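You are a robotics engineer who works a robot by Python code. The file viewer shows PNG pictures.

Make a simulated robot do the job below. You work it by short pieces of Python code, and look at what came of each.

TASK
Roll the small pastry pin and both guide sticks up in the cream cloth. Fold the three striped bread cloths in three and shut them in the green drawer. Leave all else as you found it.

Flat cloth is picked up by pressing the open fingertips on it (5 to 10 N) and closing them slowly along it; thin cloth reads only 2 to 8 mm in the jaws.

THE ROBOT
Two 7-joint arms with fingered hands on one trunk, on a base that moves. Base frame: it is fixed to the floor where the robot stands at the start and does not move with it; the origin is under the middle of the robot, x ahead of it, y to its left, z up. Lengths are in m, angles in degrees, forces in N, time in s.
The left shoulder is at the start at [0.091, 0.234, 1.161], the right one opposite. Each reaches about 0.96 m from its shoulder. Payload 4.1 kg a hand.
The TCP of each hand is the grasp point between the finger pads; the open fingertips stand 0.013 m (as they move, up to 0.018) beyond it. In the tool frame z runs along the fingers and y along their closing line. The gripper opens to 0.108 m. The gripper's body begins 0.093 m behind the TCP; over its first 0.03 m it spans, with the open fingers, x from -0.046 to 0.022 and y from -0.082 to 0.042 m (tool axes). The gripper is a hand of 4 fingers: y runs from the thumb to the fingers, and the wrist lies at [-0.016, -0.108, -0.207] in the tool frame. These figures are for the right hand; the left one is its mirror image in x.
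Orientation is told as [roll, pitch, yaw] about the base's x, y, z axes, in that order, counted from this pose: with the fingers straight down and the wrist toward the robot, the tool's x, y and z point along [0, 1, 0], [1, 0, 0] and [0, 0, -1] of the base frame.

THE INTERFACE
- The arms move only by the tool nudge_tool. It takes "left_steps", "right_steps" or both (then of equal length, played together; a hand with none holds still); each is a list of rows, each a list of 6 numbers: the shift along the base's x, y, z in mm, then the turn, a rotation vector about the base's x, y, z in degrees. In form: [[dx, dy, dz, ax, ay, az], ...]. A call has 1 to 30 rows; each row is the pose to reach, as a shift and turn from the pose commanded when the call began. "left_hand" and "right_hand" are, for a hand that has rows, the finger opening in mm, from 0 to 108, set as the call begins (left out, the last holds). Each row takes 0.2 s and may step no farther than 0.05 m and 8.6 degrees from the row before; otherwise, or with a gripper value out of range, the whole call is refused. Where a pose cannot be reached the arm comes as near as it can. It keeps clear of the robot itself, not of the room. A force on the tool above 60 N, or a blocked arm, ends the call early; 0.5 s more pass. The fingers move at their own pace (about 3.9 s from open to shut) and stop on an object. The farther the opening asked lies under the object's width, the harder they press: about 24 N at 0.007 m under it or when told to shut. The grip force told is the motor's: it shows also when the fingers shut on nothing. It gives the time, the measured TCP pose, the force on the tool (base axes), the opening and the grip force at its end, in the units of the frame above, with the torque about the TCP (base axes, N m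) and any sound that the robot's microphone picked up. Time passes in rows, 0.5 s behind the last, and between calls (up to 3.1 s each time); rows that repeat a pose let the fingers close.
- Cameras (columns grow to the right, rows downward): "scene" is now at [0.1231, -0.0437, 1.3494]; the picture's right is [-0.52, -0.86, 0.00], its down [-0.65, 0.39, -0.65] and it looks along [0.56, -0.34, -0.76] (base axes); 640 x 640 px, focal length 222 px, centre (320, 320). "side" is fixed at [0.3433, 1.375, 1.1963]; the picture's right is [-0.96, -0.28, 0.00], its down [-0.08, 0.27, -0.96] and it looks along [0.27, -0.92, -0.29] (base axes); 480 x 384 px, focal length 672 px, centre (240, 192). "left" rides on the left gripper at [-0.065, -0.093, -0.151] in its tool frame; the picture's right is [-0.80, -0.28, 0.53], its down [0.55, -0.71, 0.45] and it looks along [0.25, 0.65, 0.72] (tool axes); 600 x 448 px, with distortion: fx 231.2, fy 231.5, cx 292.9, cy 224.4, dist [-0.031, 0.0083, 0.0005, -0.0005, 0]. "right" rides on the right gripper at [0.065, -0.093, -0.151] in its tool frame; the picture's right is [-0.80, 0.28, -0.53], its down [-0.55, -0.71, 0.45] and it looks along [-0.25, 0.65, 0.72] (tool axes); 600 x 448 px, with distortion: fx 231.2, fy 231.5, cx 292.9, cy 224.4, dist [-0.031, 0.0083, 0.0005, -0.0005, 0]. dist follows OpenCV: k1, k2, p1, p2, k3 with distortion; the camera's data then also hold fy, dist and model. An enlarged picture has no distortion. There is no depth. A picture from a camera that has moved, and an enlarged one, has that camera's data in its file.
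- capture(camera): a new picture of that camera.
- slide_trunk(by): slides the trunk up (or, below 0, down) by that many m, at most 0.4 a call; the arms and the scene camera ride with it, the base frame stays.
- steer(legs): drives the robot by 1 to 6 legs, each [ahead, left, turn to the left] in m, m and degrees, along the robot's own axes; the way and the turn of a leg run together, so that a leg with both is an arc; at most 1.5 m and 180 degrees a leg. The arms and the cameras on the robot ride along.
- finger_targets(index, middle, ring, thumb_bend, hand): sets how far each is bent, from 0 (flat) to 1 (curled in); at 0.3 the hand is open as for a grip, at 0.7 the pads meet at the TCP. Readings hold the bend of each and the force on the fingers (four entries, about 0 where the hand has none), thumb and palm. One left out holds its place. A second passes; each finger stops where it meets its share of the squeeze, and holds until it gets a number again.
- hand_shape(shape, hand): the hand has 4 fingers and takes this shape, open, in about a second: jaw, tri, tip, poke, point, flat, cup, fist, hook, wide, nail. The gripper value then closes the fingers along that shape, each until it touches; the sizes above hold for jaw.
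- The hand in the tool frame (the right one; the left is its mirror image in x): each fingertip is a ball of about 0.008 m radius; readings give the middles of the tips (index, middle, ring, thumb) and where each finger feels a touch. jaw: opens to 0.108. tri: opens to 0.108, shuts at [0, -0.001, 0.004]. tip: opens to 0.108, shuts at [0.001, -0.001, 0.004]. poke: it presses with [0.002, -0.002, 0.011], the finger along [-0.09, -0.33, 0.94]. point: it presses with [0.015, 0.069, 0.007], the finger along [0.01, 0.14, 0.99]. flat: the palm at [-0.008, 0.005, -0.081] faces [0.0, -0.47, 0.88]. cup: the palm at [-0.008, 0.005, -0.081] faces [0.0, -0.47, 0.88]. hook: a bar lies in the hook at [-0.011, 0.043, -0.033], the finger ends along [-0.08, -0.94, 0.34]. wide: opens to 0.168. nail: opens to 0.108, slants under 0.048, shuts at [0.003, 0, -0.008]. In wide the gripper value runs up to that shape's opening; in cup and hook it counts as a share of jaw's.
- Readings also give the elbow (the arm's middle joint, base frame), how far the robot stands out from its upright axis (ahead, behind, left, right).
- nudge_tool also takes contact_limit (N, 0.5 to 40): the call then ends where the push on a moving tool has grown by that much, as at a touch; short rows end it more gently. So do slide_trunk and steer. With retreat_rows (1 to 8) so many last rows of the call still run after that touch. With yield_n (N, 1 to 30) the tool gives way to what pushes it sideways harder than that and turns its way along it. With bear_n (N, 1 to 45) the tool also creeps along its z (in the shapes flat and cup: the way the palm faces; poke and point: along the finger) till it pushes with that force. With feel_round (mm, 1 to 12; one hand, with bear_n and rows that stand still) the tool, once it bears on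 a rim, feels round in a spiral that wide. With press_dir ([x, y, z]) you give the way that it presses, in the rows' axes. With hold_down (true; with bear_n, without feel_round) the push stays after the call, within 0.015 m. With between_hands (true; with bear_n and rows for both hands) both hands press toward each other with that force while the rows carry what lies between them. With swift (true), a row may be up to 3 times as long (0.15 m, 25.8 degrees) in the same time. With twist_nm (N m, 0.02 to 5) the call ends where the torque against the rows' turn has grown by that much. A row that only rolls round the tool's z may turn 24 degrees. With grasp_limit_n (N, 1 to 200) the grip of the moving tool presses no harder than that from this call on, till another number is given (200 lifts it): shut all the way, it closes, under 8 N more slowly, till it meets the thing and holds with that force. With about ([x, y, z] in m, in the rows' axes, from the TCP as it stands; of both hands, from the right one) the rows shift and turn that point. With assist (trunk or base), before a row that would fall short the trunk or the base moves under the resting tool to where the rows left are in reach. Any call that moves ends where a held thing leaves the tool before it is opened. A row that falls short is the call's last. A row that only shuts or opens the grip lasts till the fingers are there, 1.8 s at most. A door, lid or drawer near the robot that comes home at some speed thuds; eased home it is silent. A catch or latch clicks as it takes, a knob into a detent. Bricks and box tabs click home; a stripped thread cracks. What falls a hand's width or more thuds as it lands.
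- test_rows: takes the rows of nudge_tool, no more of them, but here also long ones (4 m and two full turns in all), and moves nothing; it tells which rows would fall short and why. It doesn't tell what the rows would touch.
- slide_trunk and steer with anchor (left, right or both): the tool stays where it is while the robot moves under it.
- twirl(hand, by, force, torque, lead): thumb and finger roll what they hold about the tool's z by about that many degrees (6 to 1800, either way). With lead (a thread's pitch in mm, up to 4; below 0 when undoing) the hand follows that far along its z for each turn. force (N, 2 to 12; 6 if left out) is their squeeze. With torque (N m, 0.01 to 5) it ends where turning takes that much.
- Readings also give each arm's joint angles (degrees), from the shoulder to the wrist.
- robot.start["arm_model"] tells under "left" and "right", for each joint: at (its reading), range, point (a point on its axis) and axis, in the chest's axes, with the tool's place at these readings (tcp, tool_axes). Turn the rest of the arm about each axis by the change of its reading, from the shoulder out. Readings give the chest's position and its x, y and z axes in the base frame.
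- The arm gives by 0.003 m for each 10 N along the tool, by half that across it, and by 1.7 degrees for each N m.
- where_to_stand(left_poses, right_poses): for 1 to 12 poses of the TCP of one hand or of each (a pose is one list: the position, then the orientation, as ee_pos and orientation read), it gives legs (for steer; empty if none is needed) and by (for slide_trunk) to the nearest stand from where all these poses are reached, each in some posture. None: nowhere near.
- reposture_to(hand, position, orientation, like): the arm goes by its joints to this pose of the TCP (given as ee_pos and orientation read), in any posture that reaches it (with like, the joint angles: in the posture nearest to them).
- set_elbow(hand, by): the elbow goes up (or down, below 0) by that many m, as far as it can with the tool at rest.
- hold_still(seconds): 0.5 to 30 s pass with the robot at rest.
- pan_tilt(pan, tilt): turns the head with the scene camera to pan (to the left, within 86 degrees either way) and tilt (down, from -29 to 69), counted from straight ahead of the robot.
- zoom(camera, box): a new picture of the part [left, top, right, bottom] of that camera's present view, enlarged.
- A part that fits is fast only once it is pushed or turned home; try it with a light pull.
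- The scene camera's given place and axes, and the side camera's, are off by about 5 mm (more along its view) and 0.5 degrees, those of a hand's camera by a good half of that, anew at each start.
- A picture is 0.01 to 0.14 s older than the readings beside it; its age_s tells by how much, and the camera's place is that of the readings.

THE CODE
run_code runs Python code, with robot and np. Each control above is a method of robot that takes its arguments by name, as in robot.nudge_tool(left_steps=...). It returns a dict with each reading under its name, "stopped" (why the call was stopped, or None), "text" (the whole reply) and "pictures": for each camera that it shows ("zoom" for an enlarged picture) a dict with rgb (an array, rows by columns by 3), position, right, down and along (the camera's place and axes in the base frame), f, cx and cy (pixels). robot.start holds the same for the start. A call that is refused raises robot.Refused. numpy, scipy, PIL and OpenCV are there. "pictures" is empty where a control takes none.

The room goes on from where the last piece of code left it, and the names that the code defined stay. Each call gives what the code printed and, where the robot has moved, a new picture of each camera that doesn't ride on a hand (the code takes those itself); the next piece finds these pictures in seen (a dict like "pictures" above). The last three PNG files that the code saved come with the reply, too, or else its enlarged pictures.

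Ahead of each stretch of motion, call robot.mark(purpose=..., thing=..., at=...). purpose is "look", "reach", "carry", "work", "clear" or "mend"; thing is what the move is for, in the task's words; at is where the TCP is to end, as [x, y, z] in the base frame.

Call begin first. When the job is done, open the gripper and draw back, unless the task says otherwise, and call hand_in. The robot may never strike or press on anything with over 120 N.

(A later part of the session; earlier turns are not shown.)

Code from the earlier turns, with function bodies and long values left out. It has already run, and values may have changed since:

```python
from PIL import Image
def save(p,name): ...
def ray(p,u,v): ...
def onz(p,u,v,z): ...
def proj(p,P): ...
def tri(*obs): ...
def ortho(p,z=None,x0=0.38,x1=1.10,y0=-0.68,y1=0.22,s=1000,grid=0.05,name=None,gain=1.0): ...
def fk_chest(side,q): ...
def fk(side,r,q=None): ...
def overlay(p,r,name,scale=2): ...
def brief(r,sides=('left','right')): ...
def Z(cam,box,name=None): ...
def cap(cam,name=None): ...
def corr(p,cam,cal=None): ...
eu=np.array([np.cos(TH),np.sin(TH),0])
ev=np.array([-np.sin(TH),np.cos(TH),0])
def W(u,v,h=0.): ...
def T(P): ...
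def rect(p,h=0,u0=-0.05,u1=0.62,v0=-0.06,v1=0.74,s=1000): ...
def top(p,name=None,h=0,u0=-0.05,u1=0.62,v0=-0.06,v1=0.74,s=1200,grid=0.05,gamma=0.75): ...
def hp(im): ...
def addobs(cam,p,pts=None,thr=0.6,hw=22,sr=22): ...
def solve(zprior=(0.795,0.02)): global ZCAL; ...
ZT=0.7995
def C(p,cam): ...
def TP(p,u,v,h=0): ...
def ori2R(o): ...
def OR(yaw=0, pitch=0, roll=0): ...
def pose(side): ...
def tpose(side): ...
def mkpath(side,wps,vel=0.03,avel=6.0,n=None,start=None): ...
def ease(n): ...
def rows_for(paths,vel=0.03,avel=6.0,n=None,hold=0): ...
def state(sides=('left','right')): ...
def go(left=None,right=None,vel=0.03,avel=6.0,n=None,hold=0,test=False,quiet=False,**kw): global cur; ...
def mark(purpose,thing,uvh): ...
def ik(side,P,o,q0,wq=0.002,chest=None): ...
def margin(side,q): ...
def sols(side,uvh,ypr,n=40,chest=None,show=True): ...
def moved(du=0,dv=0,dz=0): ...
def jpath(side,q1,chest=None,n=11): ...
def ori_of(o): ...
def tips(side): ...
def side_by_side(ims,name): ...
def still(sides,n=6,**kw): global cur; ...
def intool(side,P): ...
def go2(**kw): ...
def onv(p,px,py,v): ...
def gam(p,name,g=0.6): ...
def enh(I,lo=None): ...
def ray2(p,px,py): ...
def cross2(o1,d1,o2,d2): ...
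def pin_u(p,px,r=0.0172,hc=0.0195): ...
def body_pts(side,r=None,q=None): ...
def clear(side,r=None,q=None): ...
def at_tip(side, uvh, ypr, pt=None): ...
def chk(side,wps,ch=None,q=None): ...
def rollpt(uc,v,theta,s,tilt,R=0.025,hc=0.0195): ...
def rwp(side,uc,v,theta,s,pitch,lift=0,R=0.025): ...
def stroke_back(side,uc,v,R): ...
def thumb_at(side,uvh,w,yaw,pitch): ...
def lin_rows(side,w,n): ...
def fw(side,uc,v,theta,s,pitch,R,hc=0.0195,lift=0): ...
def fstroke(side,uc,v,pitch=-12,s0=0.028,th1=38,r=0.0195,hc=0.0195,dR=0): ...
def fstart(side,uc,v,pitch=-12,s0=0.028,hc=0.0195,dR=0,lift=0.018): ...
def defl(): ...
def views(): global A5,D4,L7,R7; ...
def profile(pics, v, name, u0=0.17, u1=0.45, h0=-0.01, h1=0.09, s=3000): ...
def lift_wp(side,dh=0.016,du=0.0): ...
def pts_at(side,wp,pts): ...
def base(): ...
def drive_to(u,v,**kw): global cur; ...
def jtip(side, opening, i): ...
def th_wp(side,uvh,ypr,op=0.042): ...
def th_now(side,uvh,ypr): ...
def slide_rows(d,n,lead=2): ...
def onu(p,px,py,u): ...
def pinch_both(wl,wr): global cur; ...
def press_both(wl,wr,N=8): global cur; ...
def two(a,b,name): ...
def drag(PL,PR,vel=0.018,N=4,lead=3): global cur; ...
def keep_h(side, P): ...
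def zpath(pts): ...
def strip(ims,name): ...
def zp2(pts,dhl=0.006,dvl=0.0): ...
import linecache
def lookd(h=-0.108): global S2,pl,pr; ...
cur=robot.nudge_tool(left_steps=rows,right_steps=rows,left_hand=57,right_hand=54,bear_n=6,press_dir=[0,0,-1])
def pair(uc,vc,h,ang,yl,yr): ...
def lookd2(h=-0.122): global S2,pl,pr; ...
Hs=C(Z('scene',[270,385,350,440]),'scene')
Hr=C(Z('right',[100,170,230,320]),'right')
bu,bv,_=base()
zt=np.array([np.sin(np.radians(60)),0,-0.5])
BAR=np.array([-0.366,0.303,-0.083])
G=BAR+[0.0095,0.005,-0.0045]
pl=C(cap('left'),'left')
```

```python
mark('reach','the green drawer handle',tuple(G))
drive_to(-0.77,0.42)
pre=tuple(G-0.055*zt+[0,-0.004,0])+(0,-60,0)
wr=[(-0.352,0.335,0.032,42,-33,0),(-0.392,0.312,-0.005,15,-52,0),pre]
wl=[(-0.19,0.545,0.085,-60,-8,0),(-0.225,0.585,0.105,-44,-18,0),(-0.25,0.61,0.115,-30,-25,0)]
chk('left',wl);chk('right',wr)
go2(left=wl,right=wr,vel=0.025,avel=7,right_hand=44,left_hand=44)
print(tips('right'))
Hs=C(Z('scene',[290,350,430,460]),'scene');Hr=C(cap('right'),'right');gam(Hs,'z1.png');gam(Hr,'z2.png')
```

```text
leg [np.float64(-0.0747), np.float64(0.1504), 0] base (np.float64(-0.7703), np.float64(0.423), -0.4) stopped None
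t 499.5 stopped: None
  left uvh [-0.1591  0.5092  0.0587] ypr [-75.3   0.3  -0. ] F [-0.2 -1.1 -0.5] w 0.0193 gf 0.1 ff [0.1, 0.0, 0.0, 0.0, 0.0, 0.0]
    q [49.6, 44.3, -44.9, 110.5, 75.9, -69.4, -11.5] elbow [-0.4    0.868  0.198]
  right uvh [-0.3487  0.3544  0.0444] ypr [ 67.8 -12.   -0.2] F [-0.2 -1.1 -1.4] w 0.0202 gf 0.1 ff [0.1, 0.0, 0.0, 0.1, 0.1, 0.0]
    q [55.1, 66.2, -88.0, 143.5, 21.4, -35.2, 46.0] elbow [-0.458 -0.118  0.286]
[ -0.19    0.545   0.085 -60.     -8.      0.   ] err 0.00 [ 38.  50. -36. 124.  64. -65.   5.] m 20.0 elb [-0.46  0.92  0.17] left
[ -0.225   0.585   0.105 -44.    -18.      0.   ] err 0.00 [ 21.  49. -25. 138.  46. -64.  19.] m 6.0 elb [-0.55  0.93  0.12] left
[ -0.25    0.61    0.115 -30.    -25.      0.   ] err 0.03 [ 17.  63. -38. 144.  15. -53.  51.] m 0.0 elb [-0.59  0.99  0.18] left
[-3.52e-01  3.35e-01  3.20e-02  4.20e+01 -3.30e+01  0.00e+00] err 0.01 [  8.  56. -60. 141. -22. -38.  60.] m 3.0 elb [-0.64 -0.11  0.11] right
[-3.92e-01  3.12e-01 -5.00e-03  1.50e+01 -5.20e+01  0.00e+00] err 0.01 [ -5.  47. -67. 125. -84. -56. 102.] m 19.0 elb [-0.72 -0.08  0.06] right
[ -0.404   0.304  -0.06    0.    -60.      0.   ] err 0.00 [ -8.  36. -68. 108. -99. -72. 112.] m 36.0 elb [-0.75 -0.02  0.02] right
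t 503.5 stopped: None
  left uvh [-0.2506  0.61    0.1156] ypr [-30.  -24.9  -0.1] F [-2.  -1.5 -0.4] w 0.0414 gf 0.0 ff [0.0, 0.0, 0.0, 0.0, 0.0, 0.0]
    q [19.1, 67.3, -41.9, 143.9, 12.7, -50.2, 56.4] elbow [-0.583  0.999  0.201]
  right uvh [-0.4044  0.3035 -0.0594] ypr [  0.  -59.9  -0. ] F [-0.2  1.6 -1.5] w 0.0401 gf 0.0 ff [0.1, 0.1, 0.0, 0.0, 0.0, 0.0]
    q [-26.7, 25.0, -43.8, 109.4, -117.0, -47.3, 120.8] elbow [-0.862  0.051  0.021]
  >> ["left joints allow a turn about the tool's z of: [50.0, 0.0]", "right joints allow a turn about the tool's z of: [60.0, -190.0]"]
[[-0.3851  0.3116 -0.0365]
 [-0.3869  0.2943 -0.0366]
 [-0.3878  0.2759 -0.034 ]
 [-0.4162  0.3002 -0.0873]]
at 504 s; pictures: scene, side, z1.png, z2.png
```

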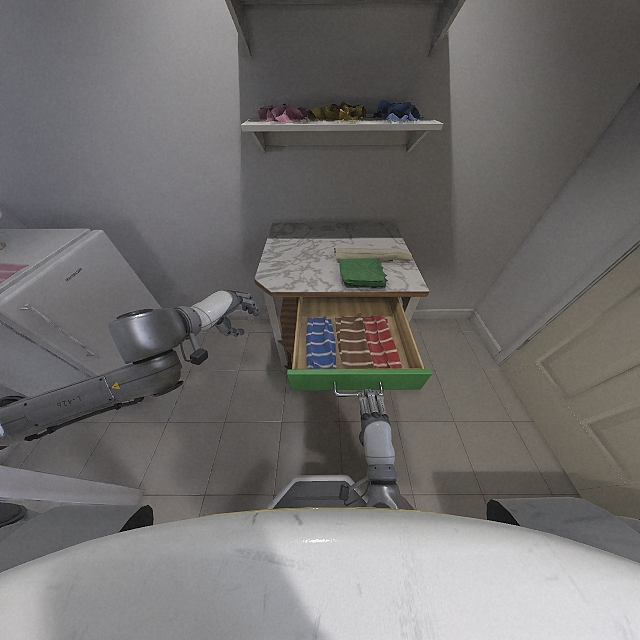

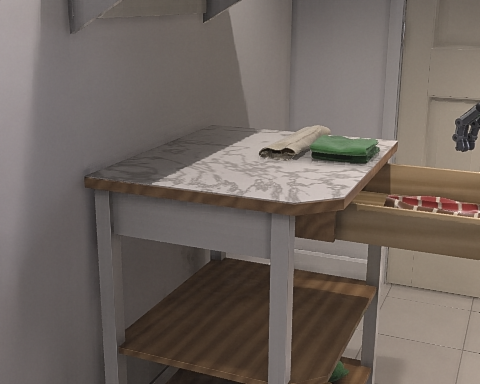

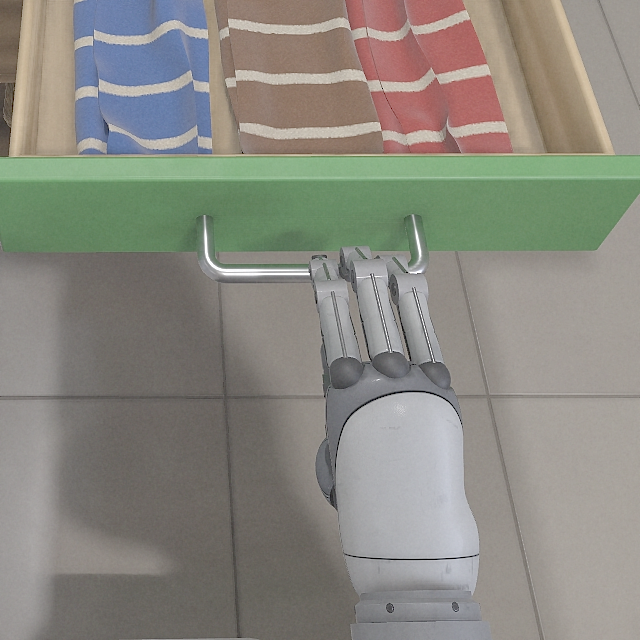

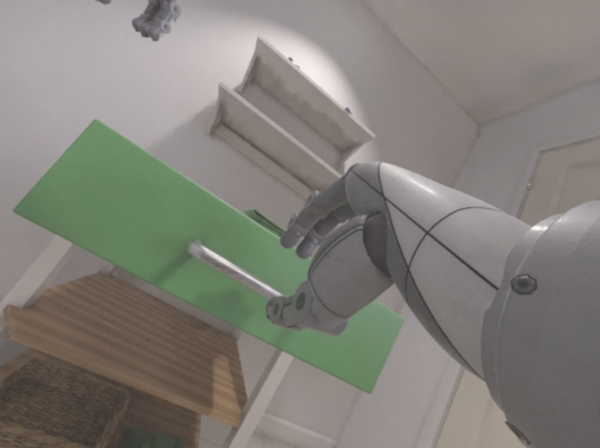

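```python
X,e=tri((Hs,213,271),(Hr,194,247));print('Lbend',T(X).round(4),e)
go2(right=[tuple(G)+(0,-60,0)],vel=0.015,contact_limit=10)
still(['right'],n=3,right_hand=0,grasp_limit_n=25)
print(tips('right'),cur['right_touch'])
ok=cur['right_gripper_width']>0.005
if ok:
    p,e=tpose('right')
    mark('work','push the green drawer shut',(p[0]+0.34,p[1],p[2]))
    go2(right=[(p[0]+0.30,p[1],p[2]-0.001)],vel=0.016,yield_n=6)
Hs=C(Z('scene',[250,240,440,400]),'scene');gam(Hs,'z1.png')
D6=C(Z('side',[300,120,460,248]),'side');gam(D6,'z2.png')
```

```text
Lbend [-0.3672  0.374  -0.0813] [0.0015, 0.0015]
t 506.2 stopped: None
  right uvh [-0.3565  0.3084 -0.0879] ypr [  0.  -59.9  -0. ] F [-2.3 -0.5 -1.7] w 0.0401 gf 0.2 ff [0.3, 0.0, 0.1, 0.0, 0.0, 0.0]
    q [-20.1, 22.4, -42.6, 101.7, -115.5, -46.8, 123.0] elbow [-0.818  0.062  0.001]
  >> ["right joints allow a turn about the tool's z of: [70.0, -290.0]"]
t 508.5 stopped: None
  right uvh [-0.3551  0.3079 -0.0897] ypr [  0.2 -59.9  -0.1] F [-0.2 -3.1 -2.1] w 0.0 gf 24.0 ff [2.8, 0.0, 3.5, 0.1, 22.4, 0.0]
    q [-19.9, 22.5, -42.6, 101.4, -115.6, -46.8, 123.3] elbow [-0.817  0.061  0.001]
[[-0.3494  0.3136 -0.0888]
 [-0.3542  0.2976 -0.0899]
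 [-0.3525  0.2804 -0.0897]
 [-0.3567  0.3089 -0.0969]] [[0.0067, 0.0059, -0.0126], None, [-0.0285, 0.0033, -0.0078], [0.0027, -0.0049, -0.0058]]
at 509 s; pictures: scene, side, z1.png, z2.png
```

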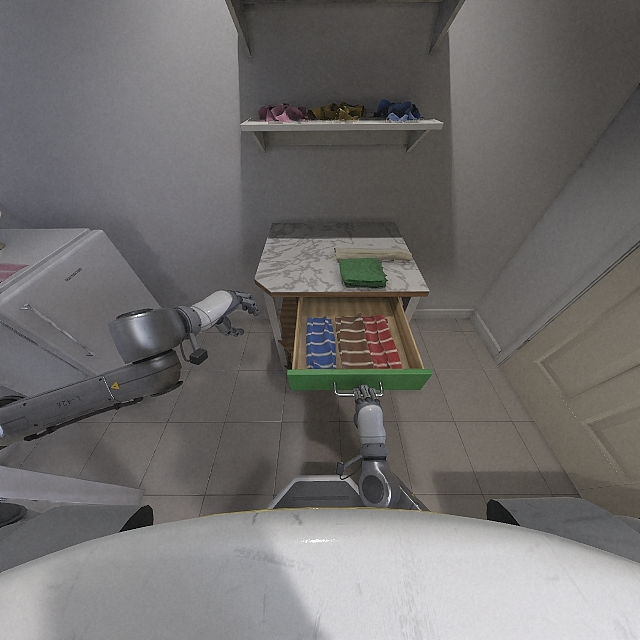

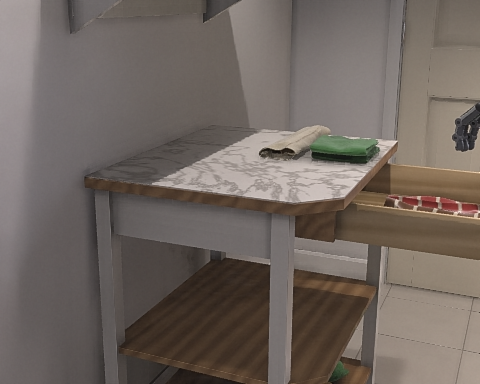

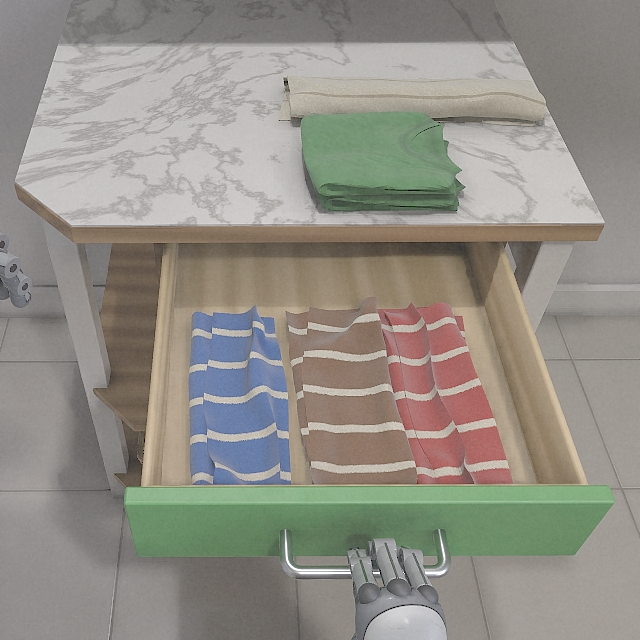

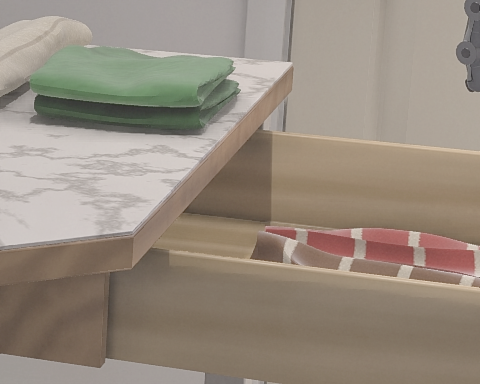

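```python
p,e=tpose('right')
mark('work','push the green drawer shut',(p[0]+0.342,p[1],p[2]))
go2(right=[(p[0]+0.305,p[1],p[2]-0.001)],vel=0.016,yield_n=6)
print(tips('right'),cur['right_touch'])
Hs=C(Z('scene',[250,240,440,400]),'scene');gam(Hs,'z1.png')
D6=C(Z('side',[300,120,460,248]),'side');gam(D6,'z2.png')
```

```text
t 513.2 stopped: None
  right uvh [-0.0557  0.3094 -0.1002] ypr [ -1.5 -62.1   0.5] F [-13.   -2.1   1.8] w 0.0021 gf 3.2 ff [10.0, 3.5, 0.1, 0.1, 0.0, 0.1]
    q [18.1, 14.1, -36.0, 62.1, -108.1, -42.0, 135.0] elbow [-0.551  0.115 -0.002]
  >> ["right joints allow a turn about the tool's z of: [50.0, -340.0]"]
[[-0.0527  0.3167 -0.1018]
 [-0.0521  0.2988 -0.0997]
 [-0.0537  0.2834 -0.0956]
 [-0.0586  0.3101 -0.1106]] [[0.0044, 0.0008, 0.0093], [-0.0092, 0.0214, 0.0011], None, None]
at 513 s; pictures: scene, side, z1.png, z2.png
```

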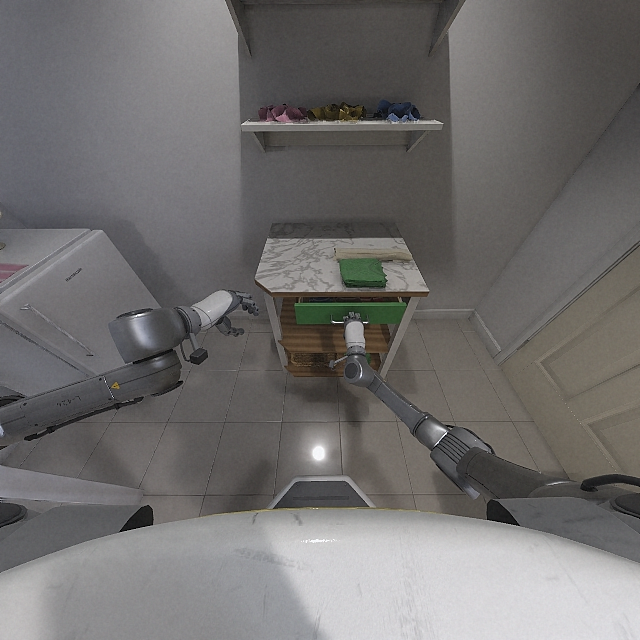

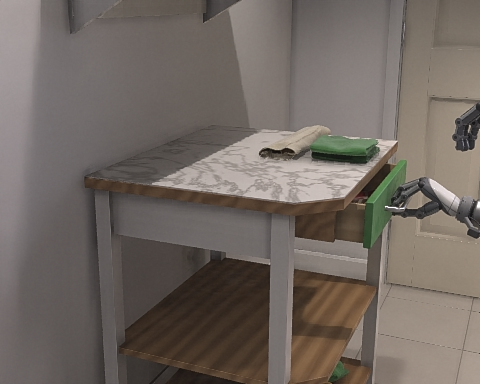

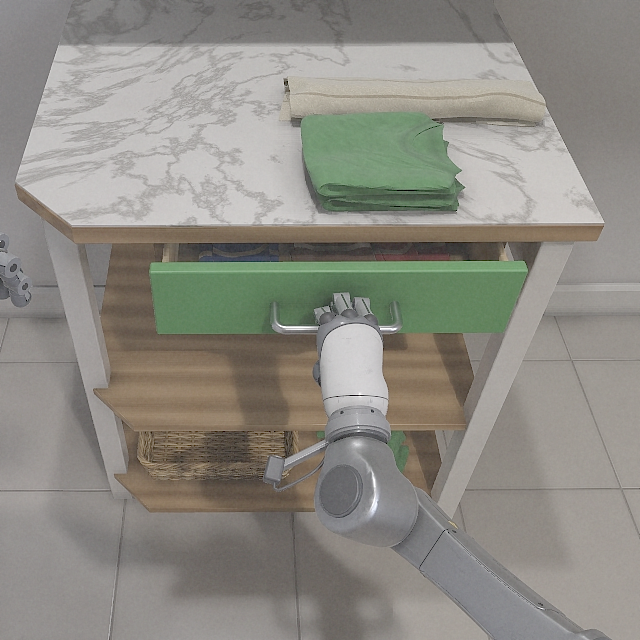

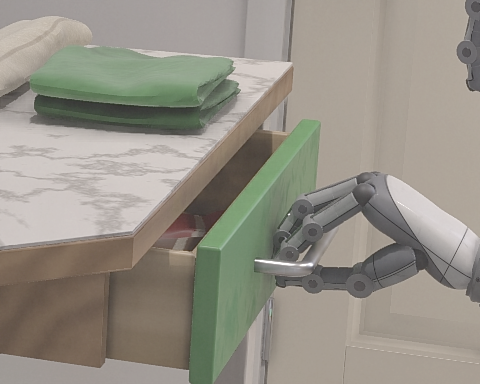

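```python
p,e=tpose('right')
go2(right=[(p[0]+0.07,p[1],p[2])],vel=0.005,contact_limit=12)
print(cur['text'].split('\n')[0][:300]);print(tips('right'),cur['right_touch'])
Hs=C(Z('scene',[250,240,440,400]),'scene');gam(Hs,'z1.png')
D6=C(Z('side',[300,120,460,248]),'side');gam(D6,'z2.png')
```

```text
t 517.0 stopped: stopped in row 16 (right hand): the force on the tool changed by as much as was asked; the commanded pose now lies on the row's line, as far along as the tool got
  right uvh [ 0.005   0.3091 -0.1008] ypr [ -1.5 -61.9   0.5] F [-9.5 -0.9 -1.6] w 0.0032 gf 3.0 ff [6.7, 3.4, 0.0, 0.0, 0.1, 0.0]
    q [27.5, 12.8, -37.1, 48.9, -108.8, -42.4, 142.3] elbow [-0.493  0.133  0.023]
  >> ["right joints allow a turn about the tool's z of: [70.0, -150.0]", 'heard: thud', "stopped in row 16 (right hand): the force on the tool changed by as much as was asked; the commanded pose now lies on the row's line, as far along as the tool got"]
time: 517.0
[[ 0.0073  0.318  -0.1021]
 [ 0.0078  0.2987 -0.1015]
 [ 0.007   0.2832 -0.0962]
 [ 0.0021  0.3098 -0.1111]] [[0.0048, -0.0001, 0.0082], [-0.0097, 0.0221, 0.0011], None, None]
at 517 s; pictures: scene, side, z1.png, z2.png
```

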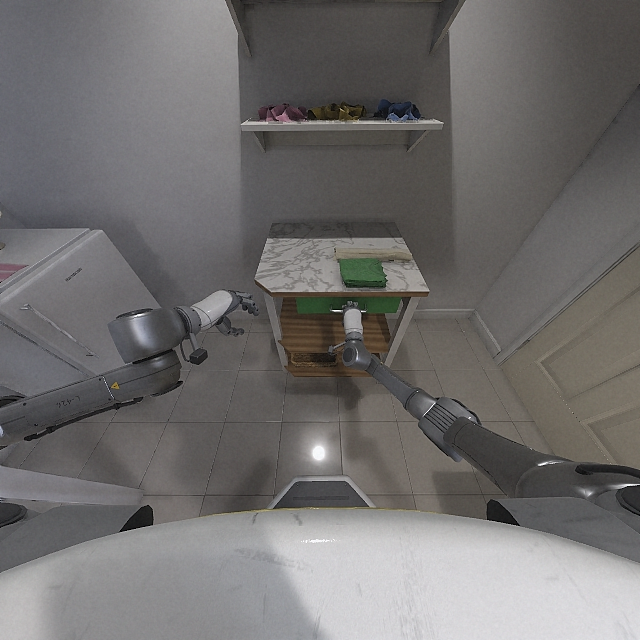

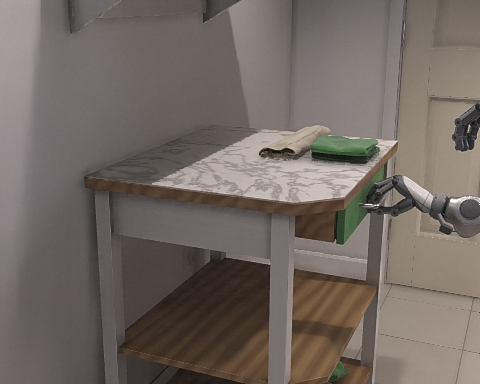

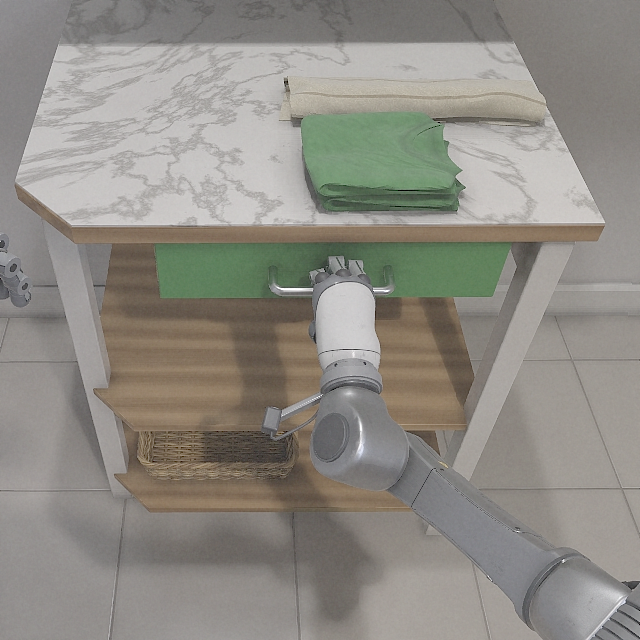

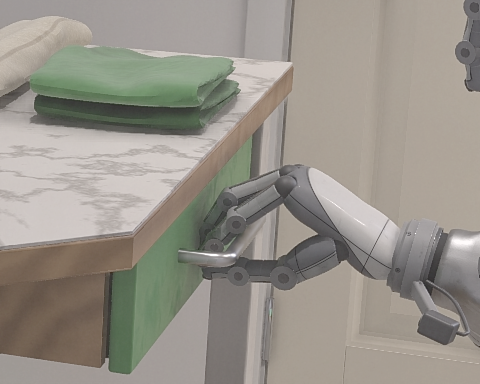

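```python
p,e=tpose('right');z=np.array([np.sin(np.radians(62)),0,-np.cos(np.radians(62))])
mark('clear','the green drawer handle',(-0.26,0.28,0.0))
def row(d):
    b=(eu*d[0]+ev*d[1]+np.array([0,0,d[2]]))*1000;return [float(b[0]),float(b[1]),float(b[2]),0,0,0]
ds=[0.007,0.013,0.016,0.018,0.020,0.022,0.025,0.030,0.040,0.055,0.072]
cur=robot.nudge_tool(right_steps=[row(-z*d) for d in ds],right_hand=42);state(['right'])
print([l for l in cur['text'].split('\n') if 'heard' in l])
go2(right=[(-0.16,0.298,-0.03,-1,-60,0),(-0.26,0.28,0.0,0,-56,0)],left=[(-0.251,0.61,0.1156,-30,-25,0)]*2,vel=0.03,right_hand=85,left_hand=85)
Hs=C(Z('scene',[245,215,445,395]),'scene');gam(Hs,'z1.png')
D6=C(Z('side',[230,100,430,260]),'side');gam(D6,'z2.png')
Hr=C(cap('right'),'right');gam(Hr,'z3.png')
```

```text
t 519.7 stopped: None
  right uvh [-0.0565  0.3091 -0.0687] ypr [ -1.4 -61.7   0.3] F [ 1.3  0.  -2.8] w 0.0443 gf 0.1 ff [0.0, 0.0, 0.0, 0.0, 0.0, 0.0]
    q [16.6, 14.6, -34.3, 69.3, -103.0, -38.9, 126.8] elbow [-0.561  0.11  -0.005]
[]
t 521.9 stopped: None
  left uvh [-0.2513  0.6099  0.1156] ypr [-30.  -24.9  -0.1] F [-1.7 -2.5 -0.2] w 0.0888 gf 0.1 ff [0.0, 0.0, 0.1, 0.1, 0.0, 0.1]
    q [19.5, 67.9, -42.5, 144.1, 12.3, -50.1, 57.2] elbow [-0.582  1.     0.205]
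  right uvh [-2.601e-01  2.806e-01 -2.000e-04] ypr [ -0.1 -56.    0. ] F [-0.9  0.5 -2. ] w 0.088 gf 0.0 ff [0.1, 0.1, 0.0, 0.1, 0.0, 0.0]
    q [-14.5, 15.9, -32.1, 112.9, -86.1, -31.1, 90.6] elbow [-0.775  0.096 -0.02 ]
  >> ["left joints allow a turn about the tool's z of: [50.0, 0.0]", "right joints allow a turn about the tool's z of: [50.0, -300.0]"]
at 522 s; pictures: scene, side, z1.png, z2.png, z3.png
```

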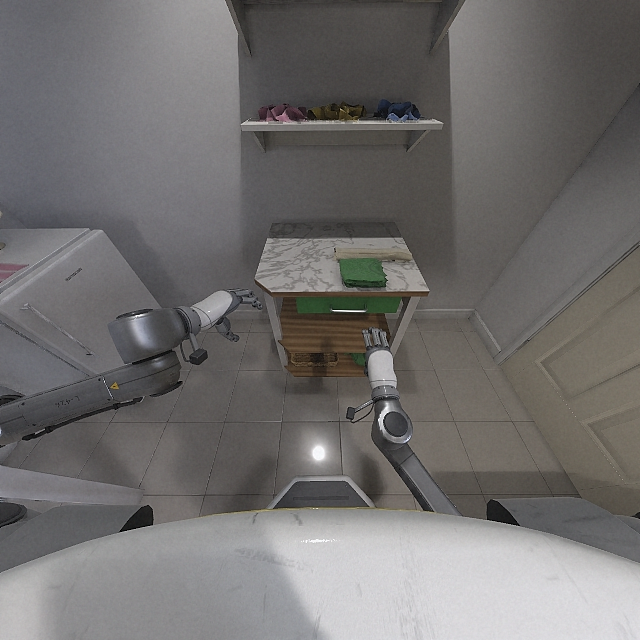

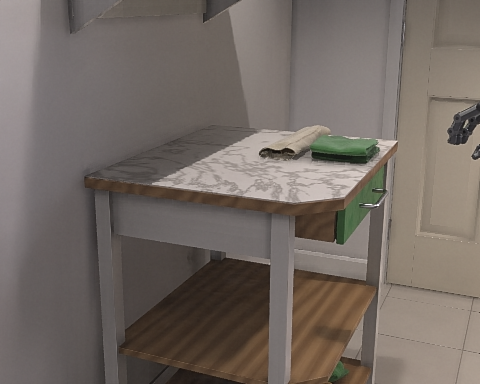

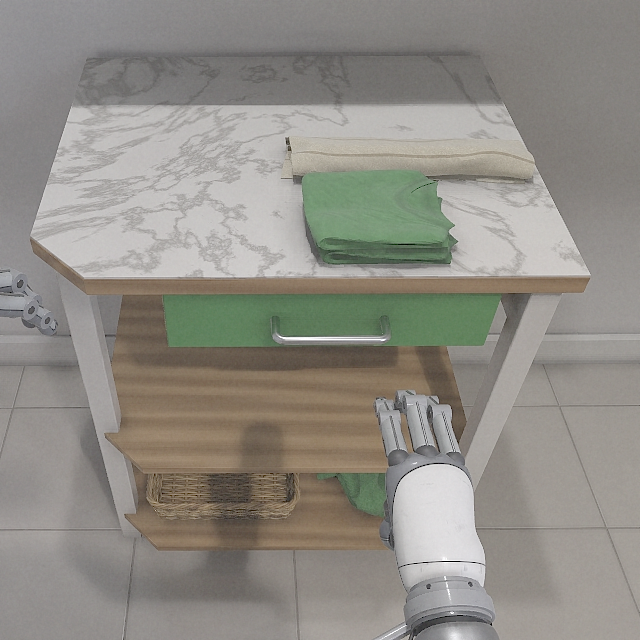

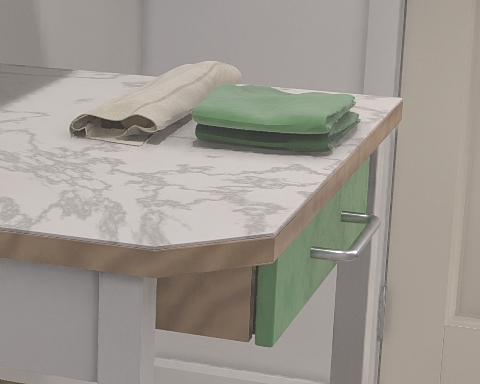

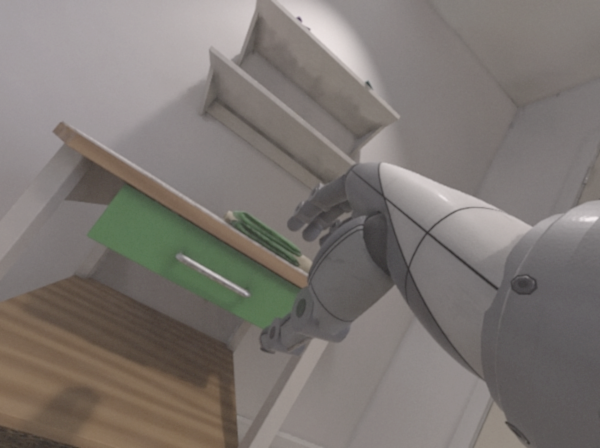

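```python
s0=robot.start['pictures']['side']['rgb'];s1=cap('side')['rgb']
def crop(a,box,k): 
    return Image.fromarray((255*(a/255.)**0.7).astype('uint8')).crop(box).resize(((box[2]-box[0])*k,(box[3]-box[1])*k),Image.BICUBIC)
strip([crop(s0,(240,100,420,260),4),crop(s1,(240,100,420,260),4)],'z1.png')
strip([crop(s0,(0,0,480,384),1),crop(s1,(0,0,480,384),1),Image.fromarray(np.clip(np.abs(s0.astype(int)-s1.astype(int))*3,0,255).astype('uint8'))],'z2.png')
g0=s0.astype(float);g1=s1.astype(float)
for r in (215,225,235):
    f=lambda g:(g[r,328:348,1]-g[r,328:348,0]).round().astype(int)
    print(r,f(g0),f(g1),sep='\n')
R_=C(Z('scene',[320,235,425,295]),'scene');gam(R_,'z3.png')
```

```text
215
[-19 -19 -20 -20 -19 -18 -15 -10  -2   7  16  20  21  20  19  19  22  22
  21  20]
[-18 -19 -20 -19 -20 -19 -15 -10  -3   7  15  19  20  19  20  19  21  22
  23  23]
225
[-17 -18 -17 -18 -18 -16 -11  -5   5  13  19  21  20  20  21  21  21  20
  21  22]
[-17 -17 -17 -18 -17 -16 -11  -4   4  13  19  20  20  19  20  22  24  25
  26  27]
235
[-20 -20 -20 -20 -19 -16  -9  -2   7  15  18  21  22  22  22  21  21  20
  18  18]
[-19 -18 -19 -19 -19 -15  -9  -2   6  14  18  19  20  21  22  23  25  26
  26  24]
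at 522 s; pictures: z1.png, z2.png, z3.png
```

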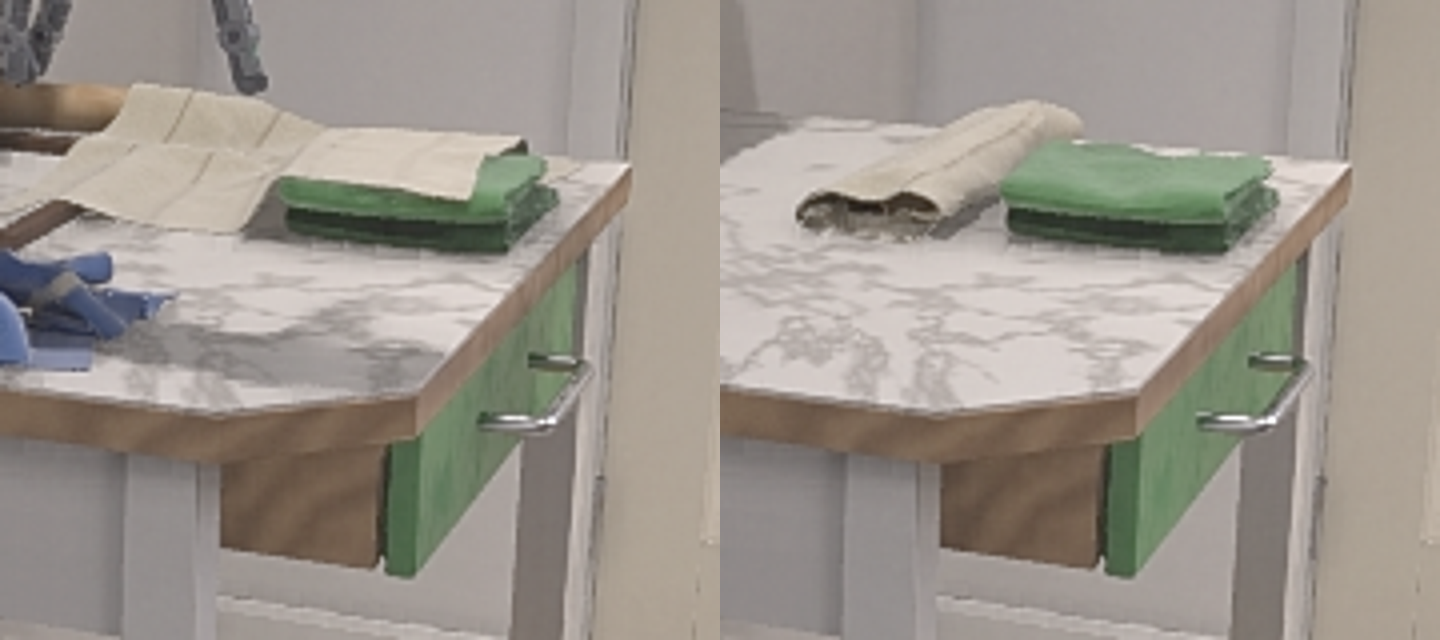

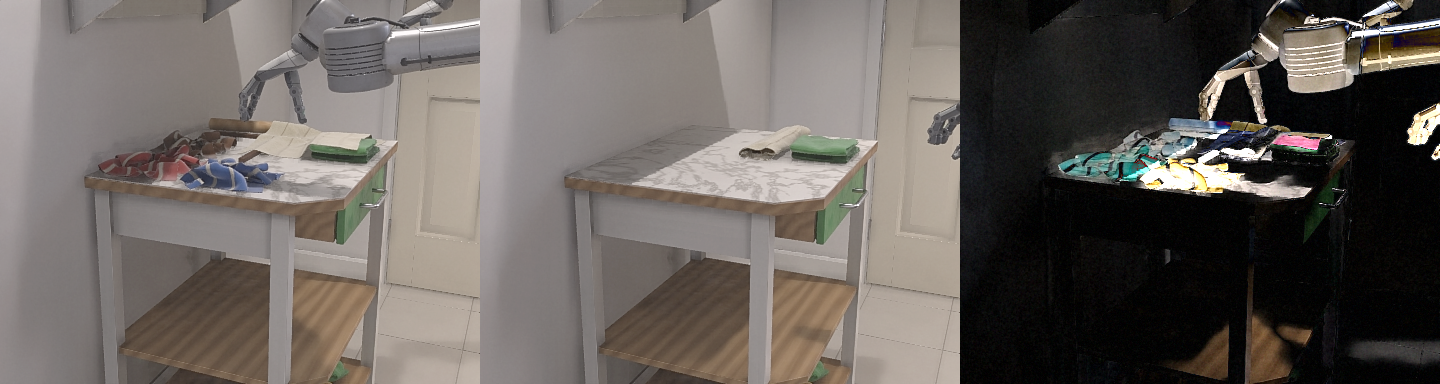

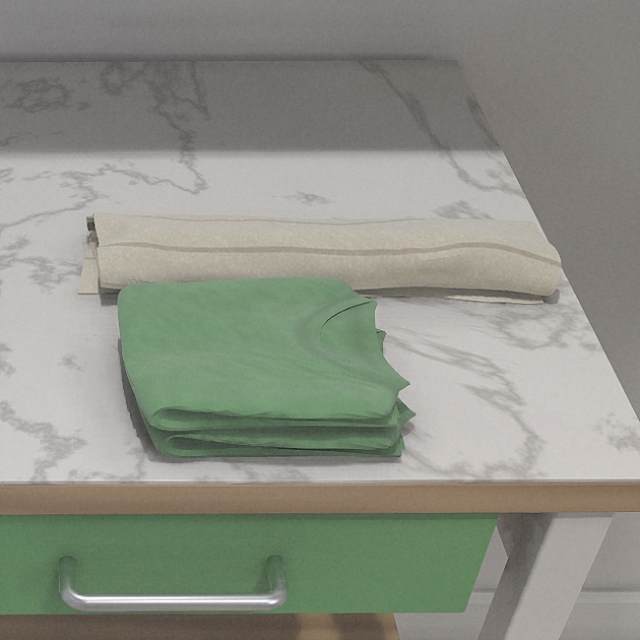

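Request:
hand_in()

```text
Handed in.
```

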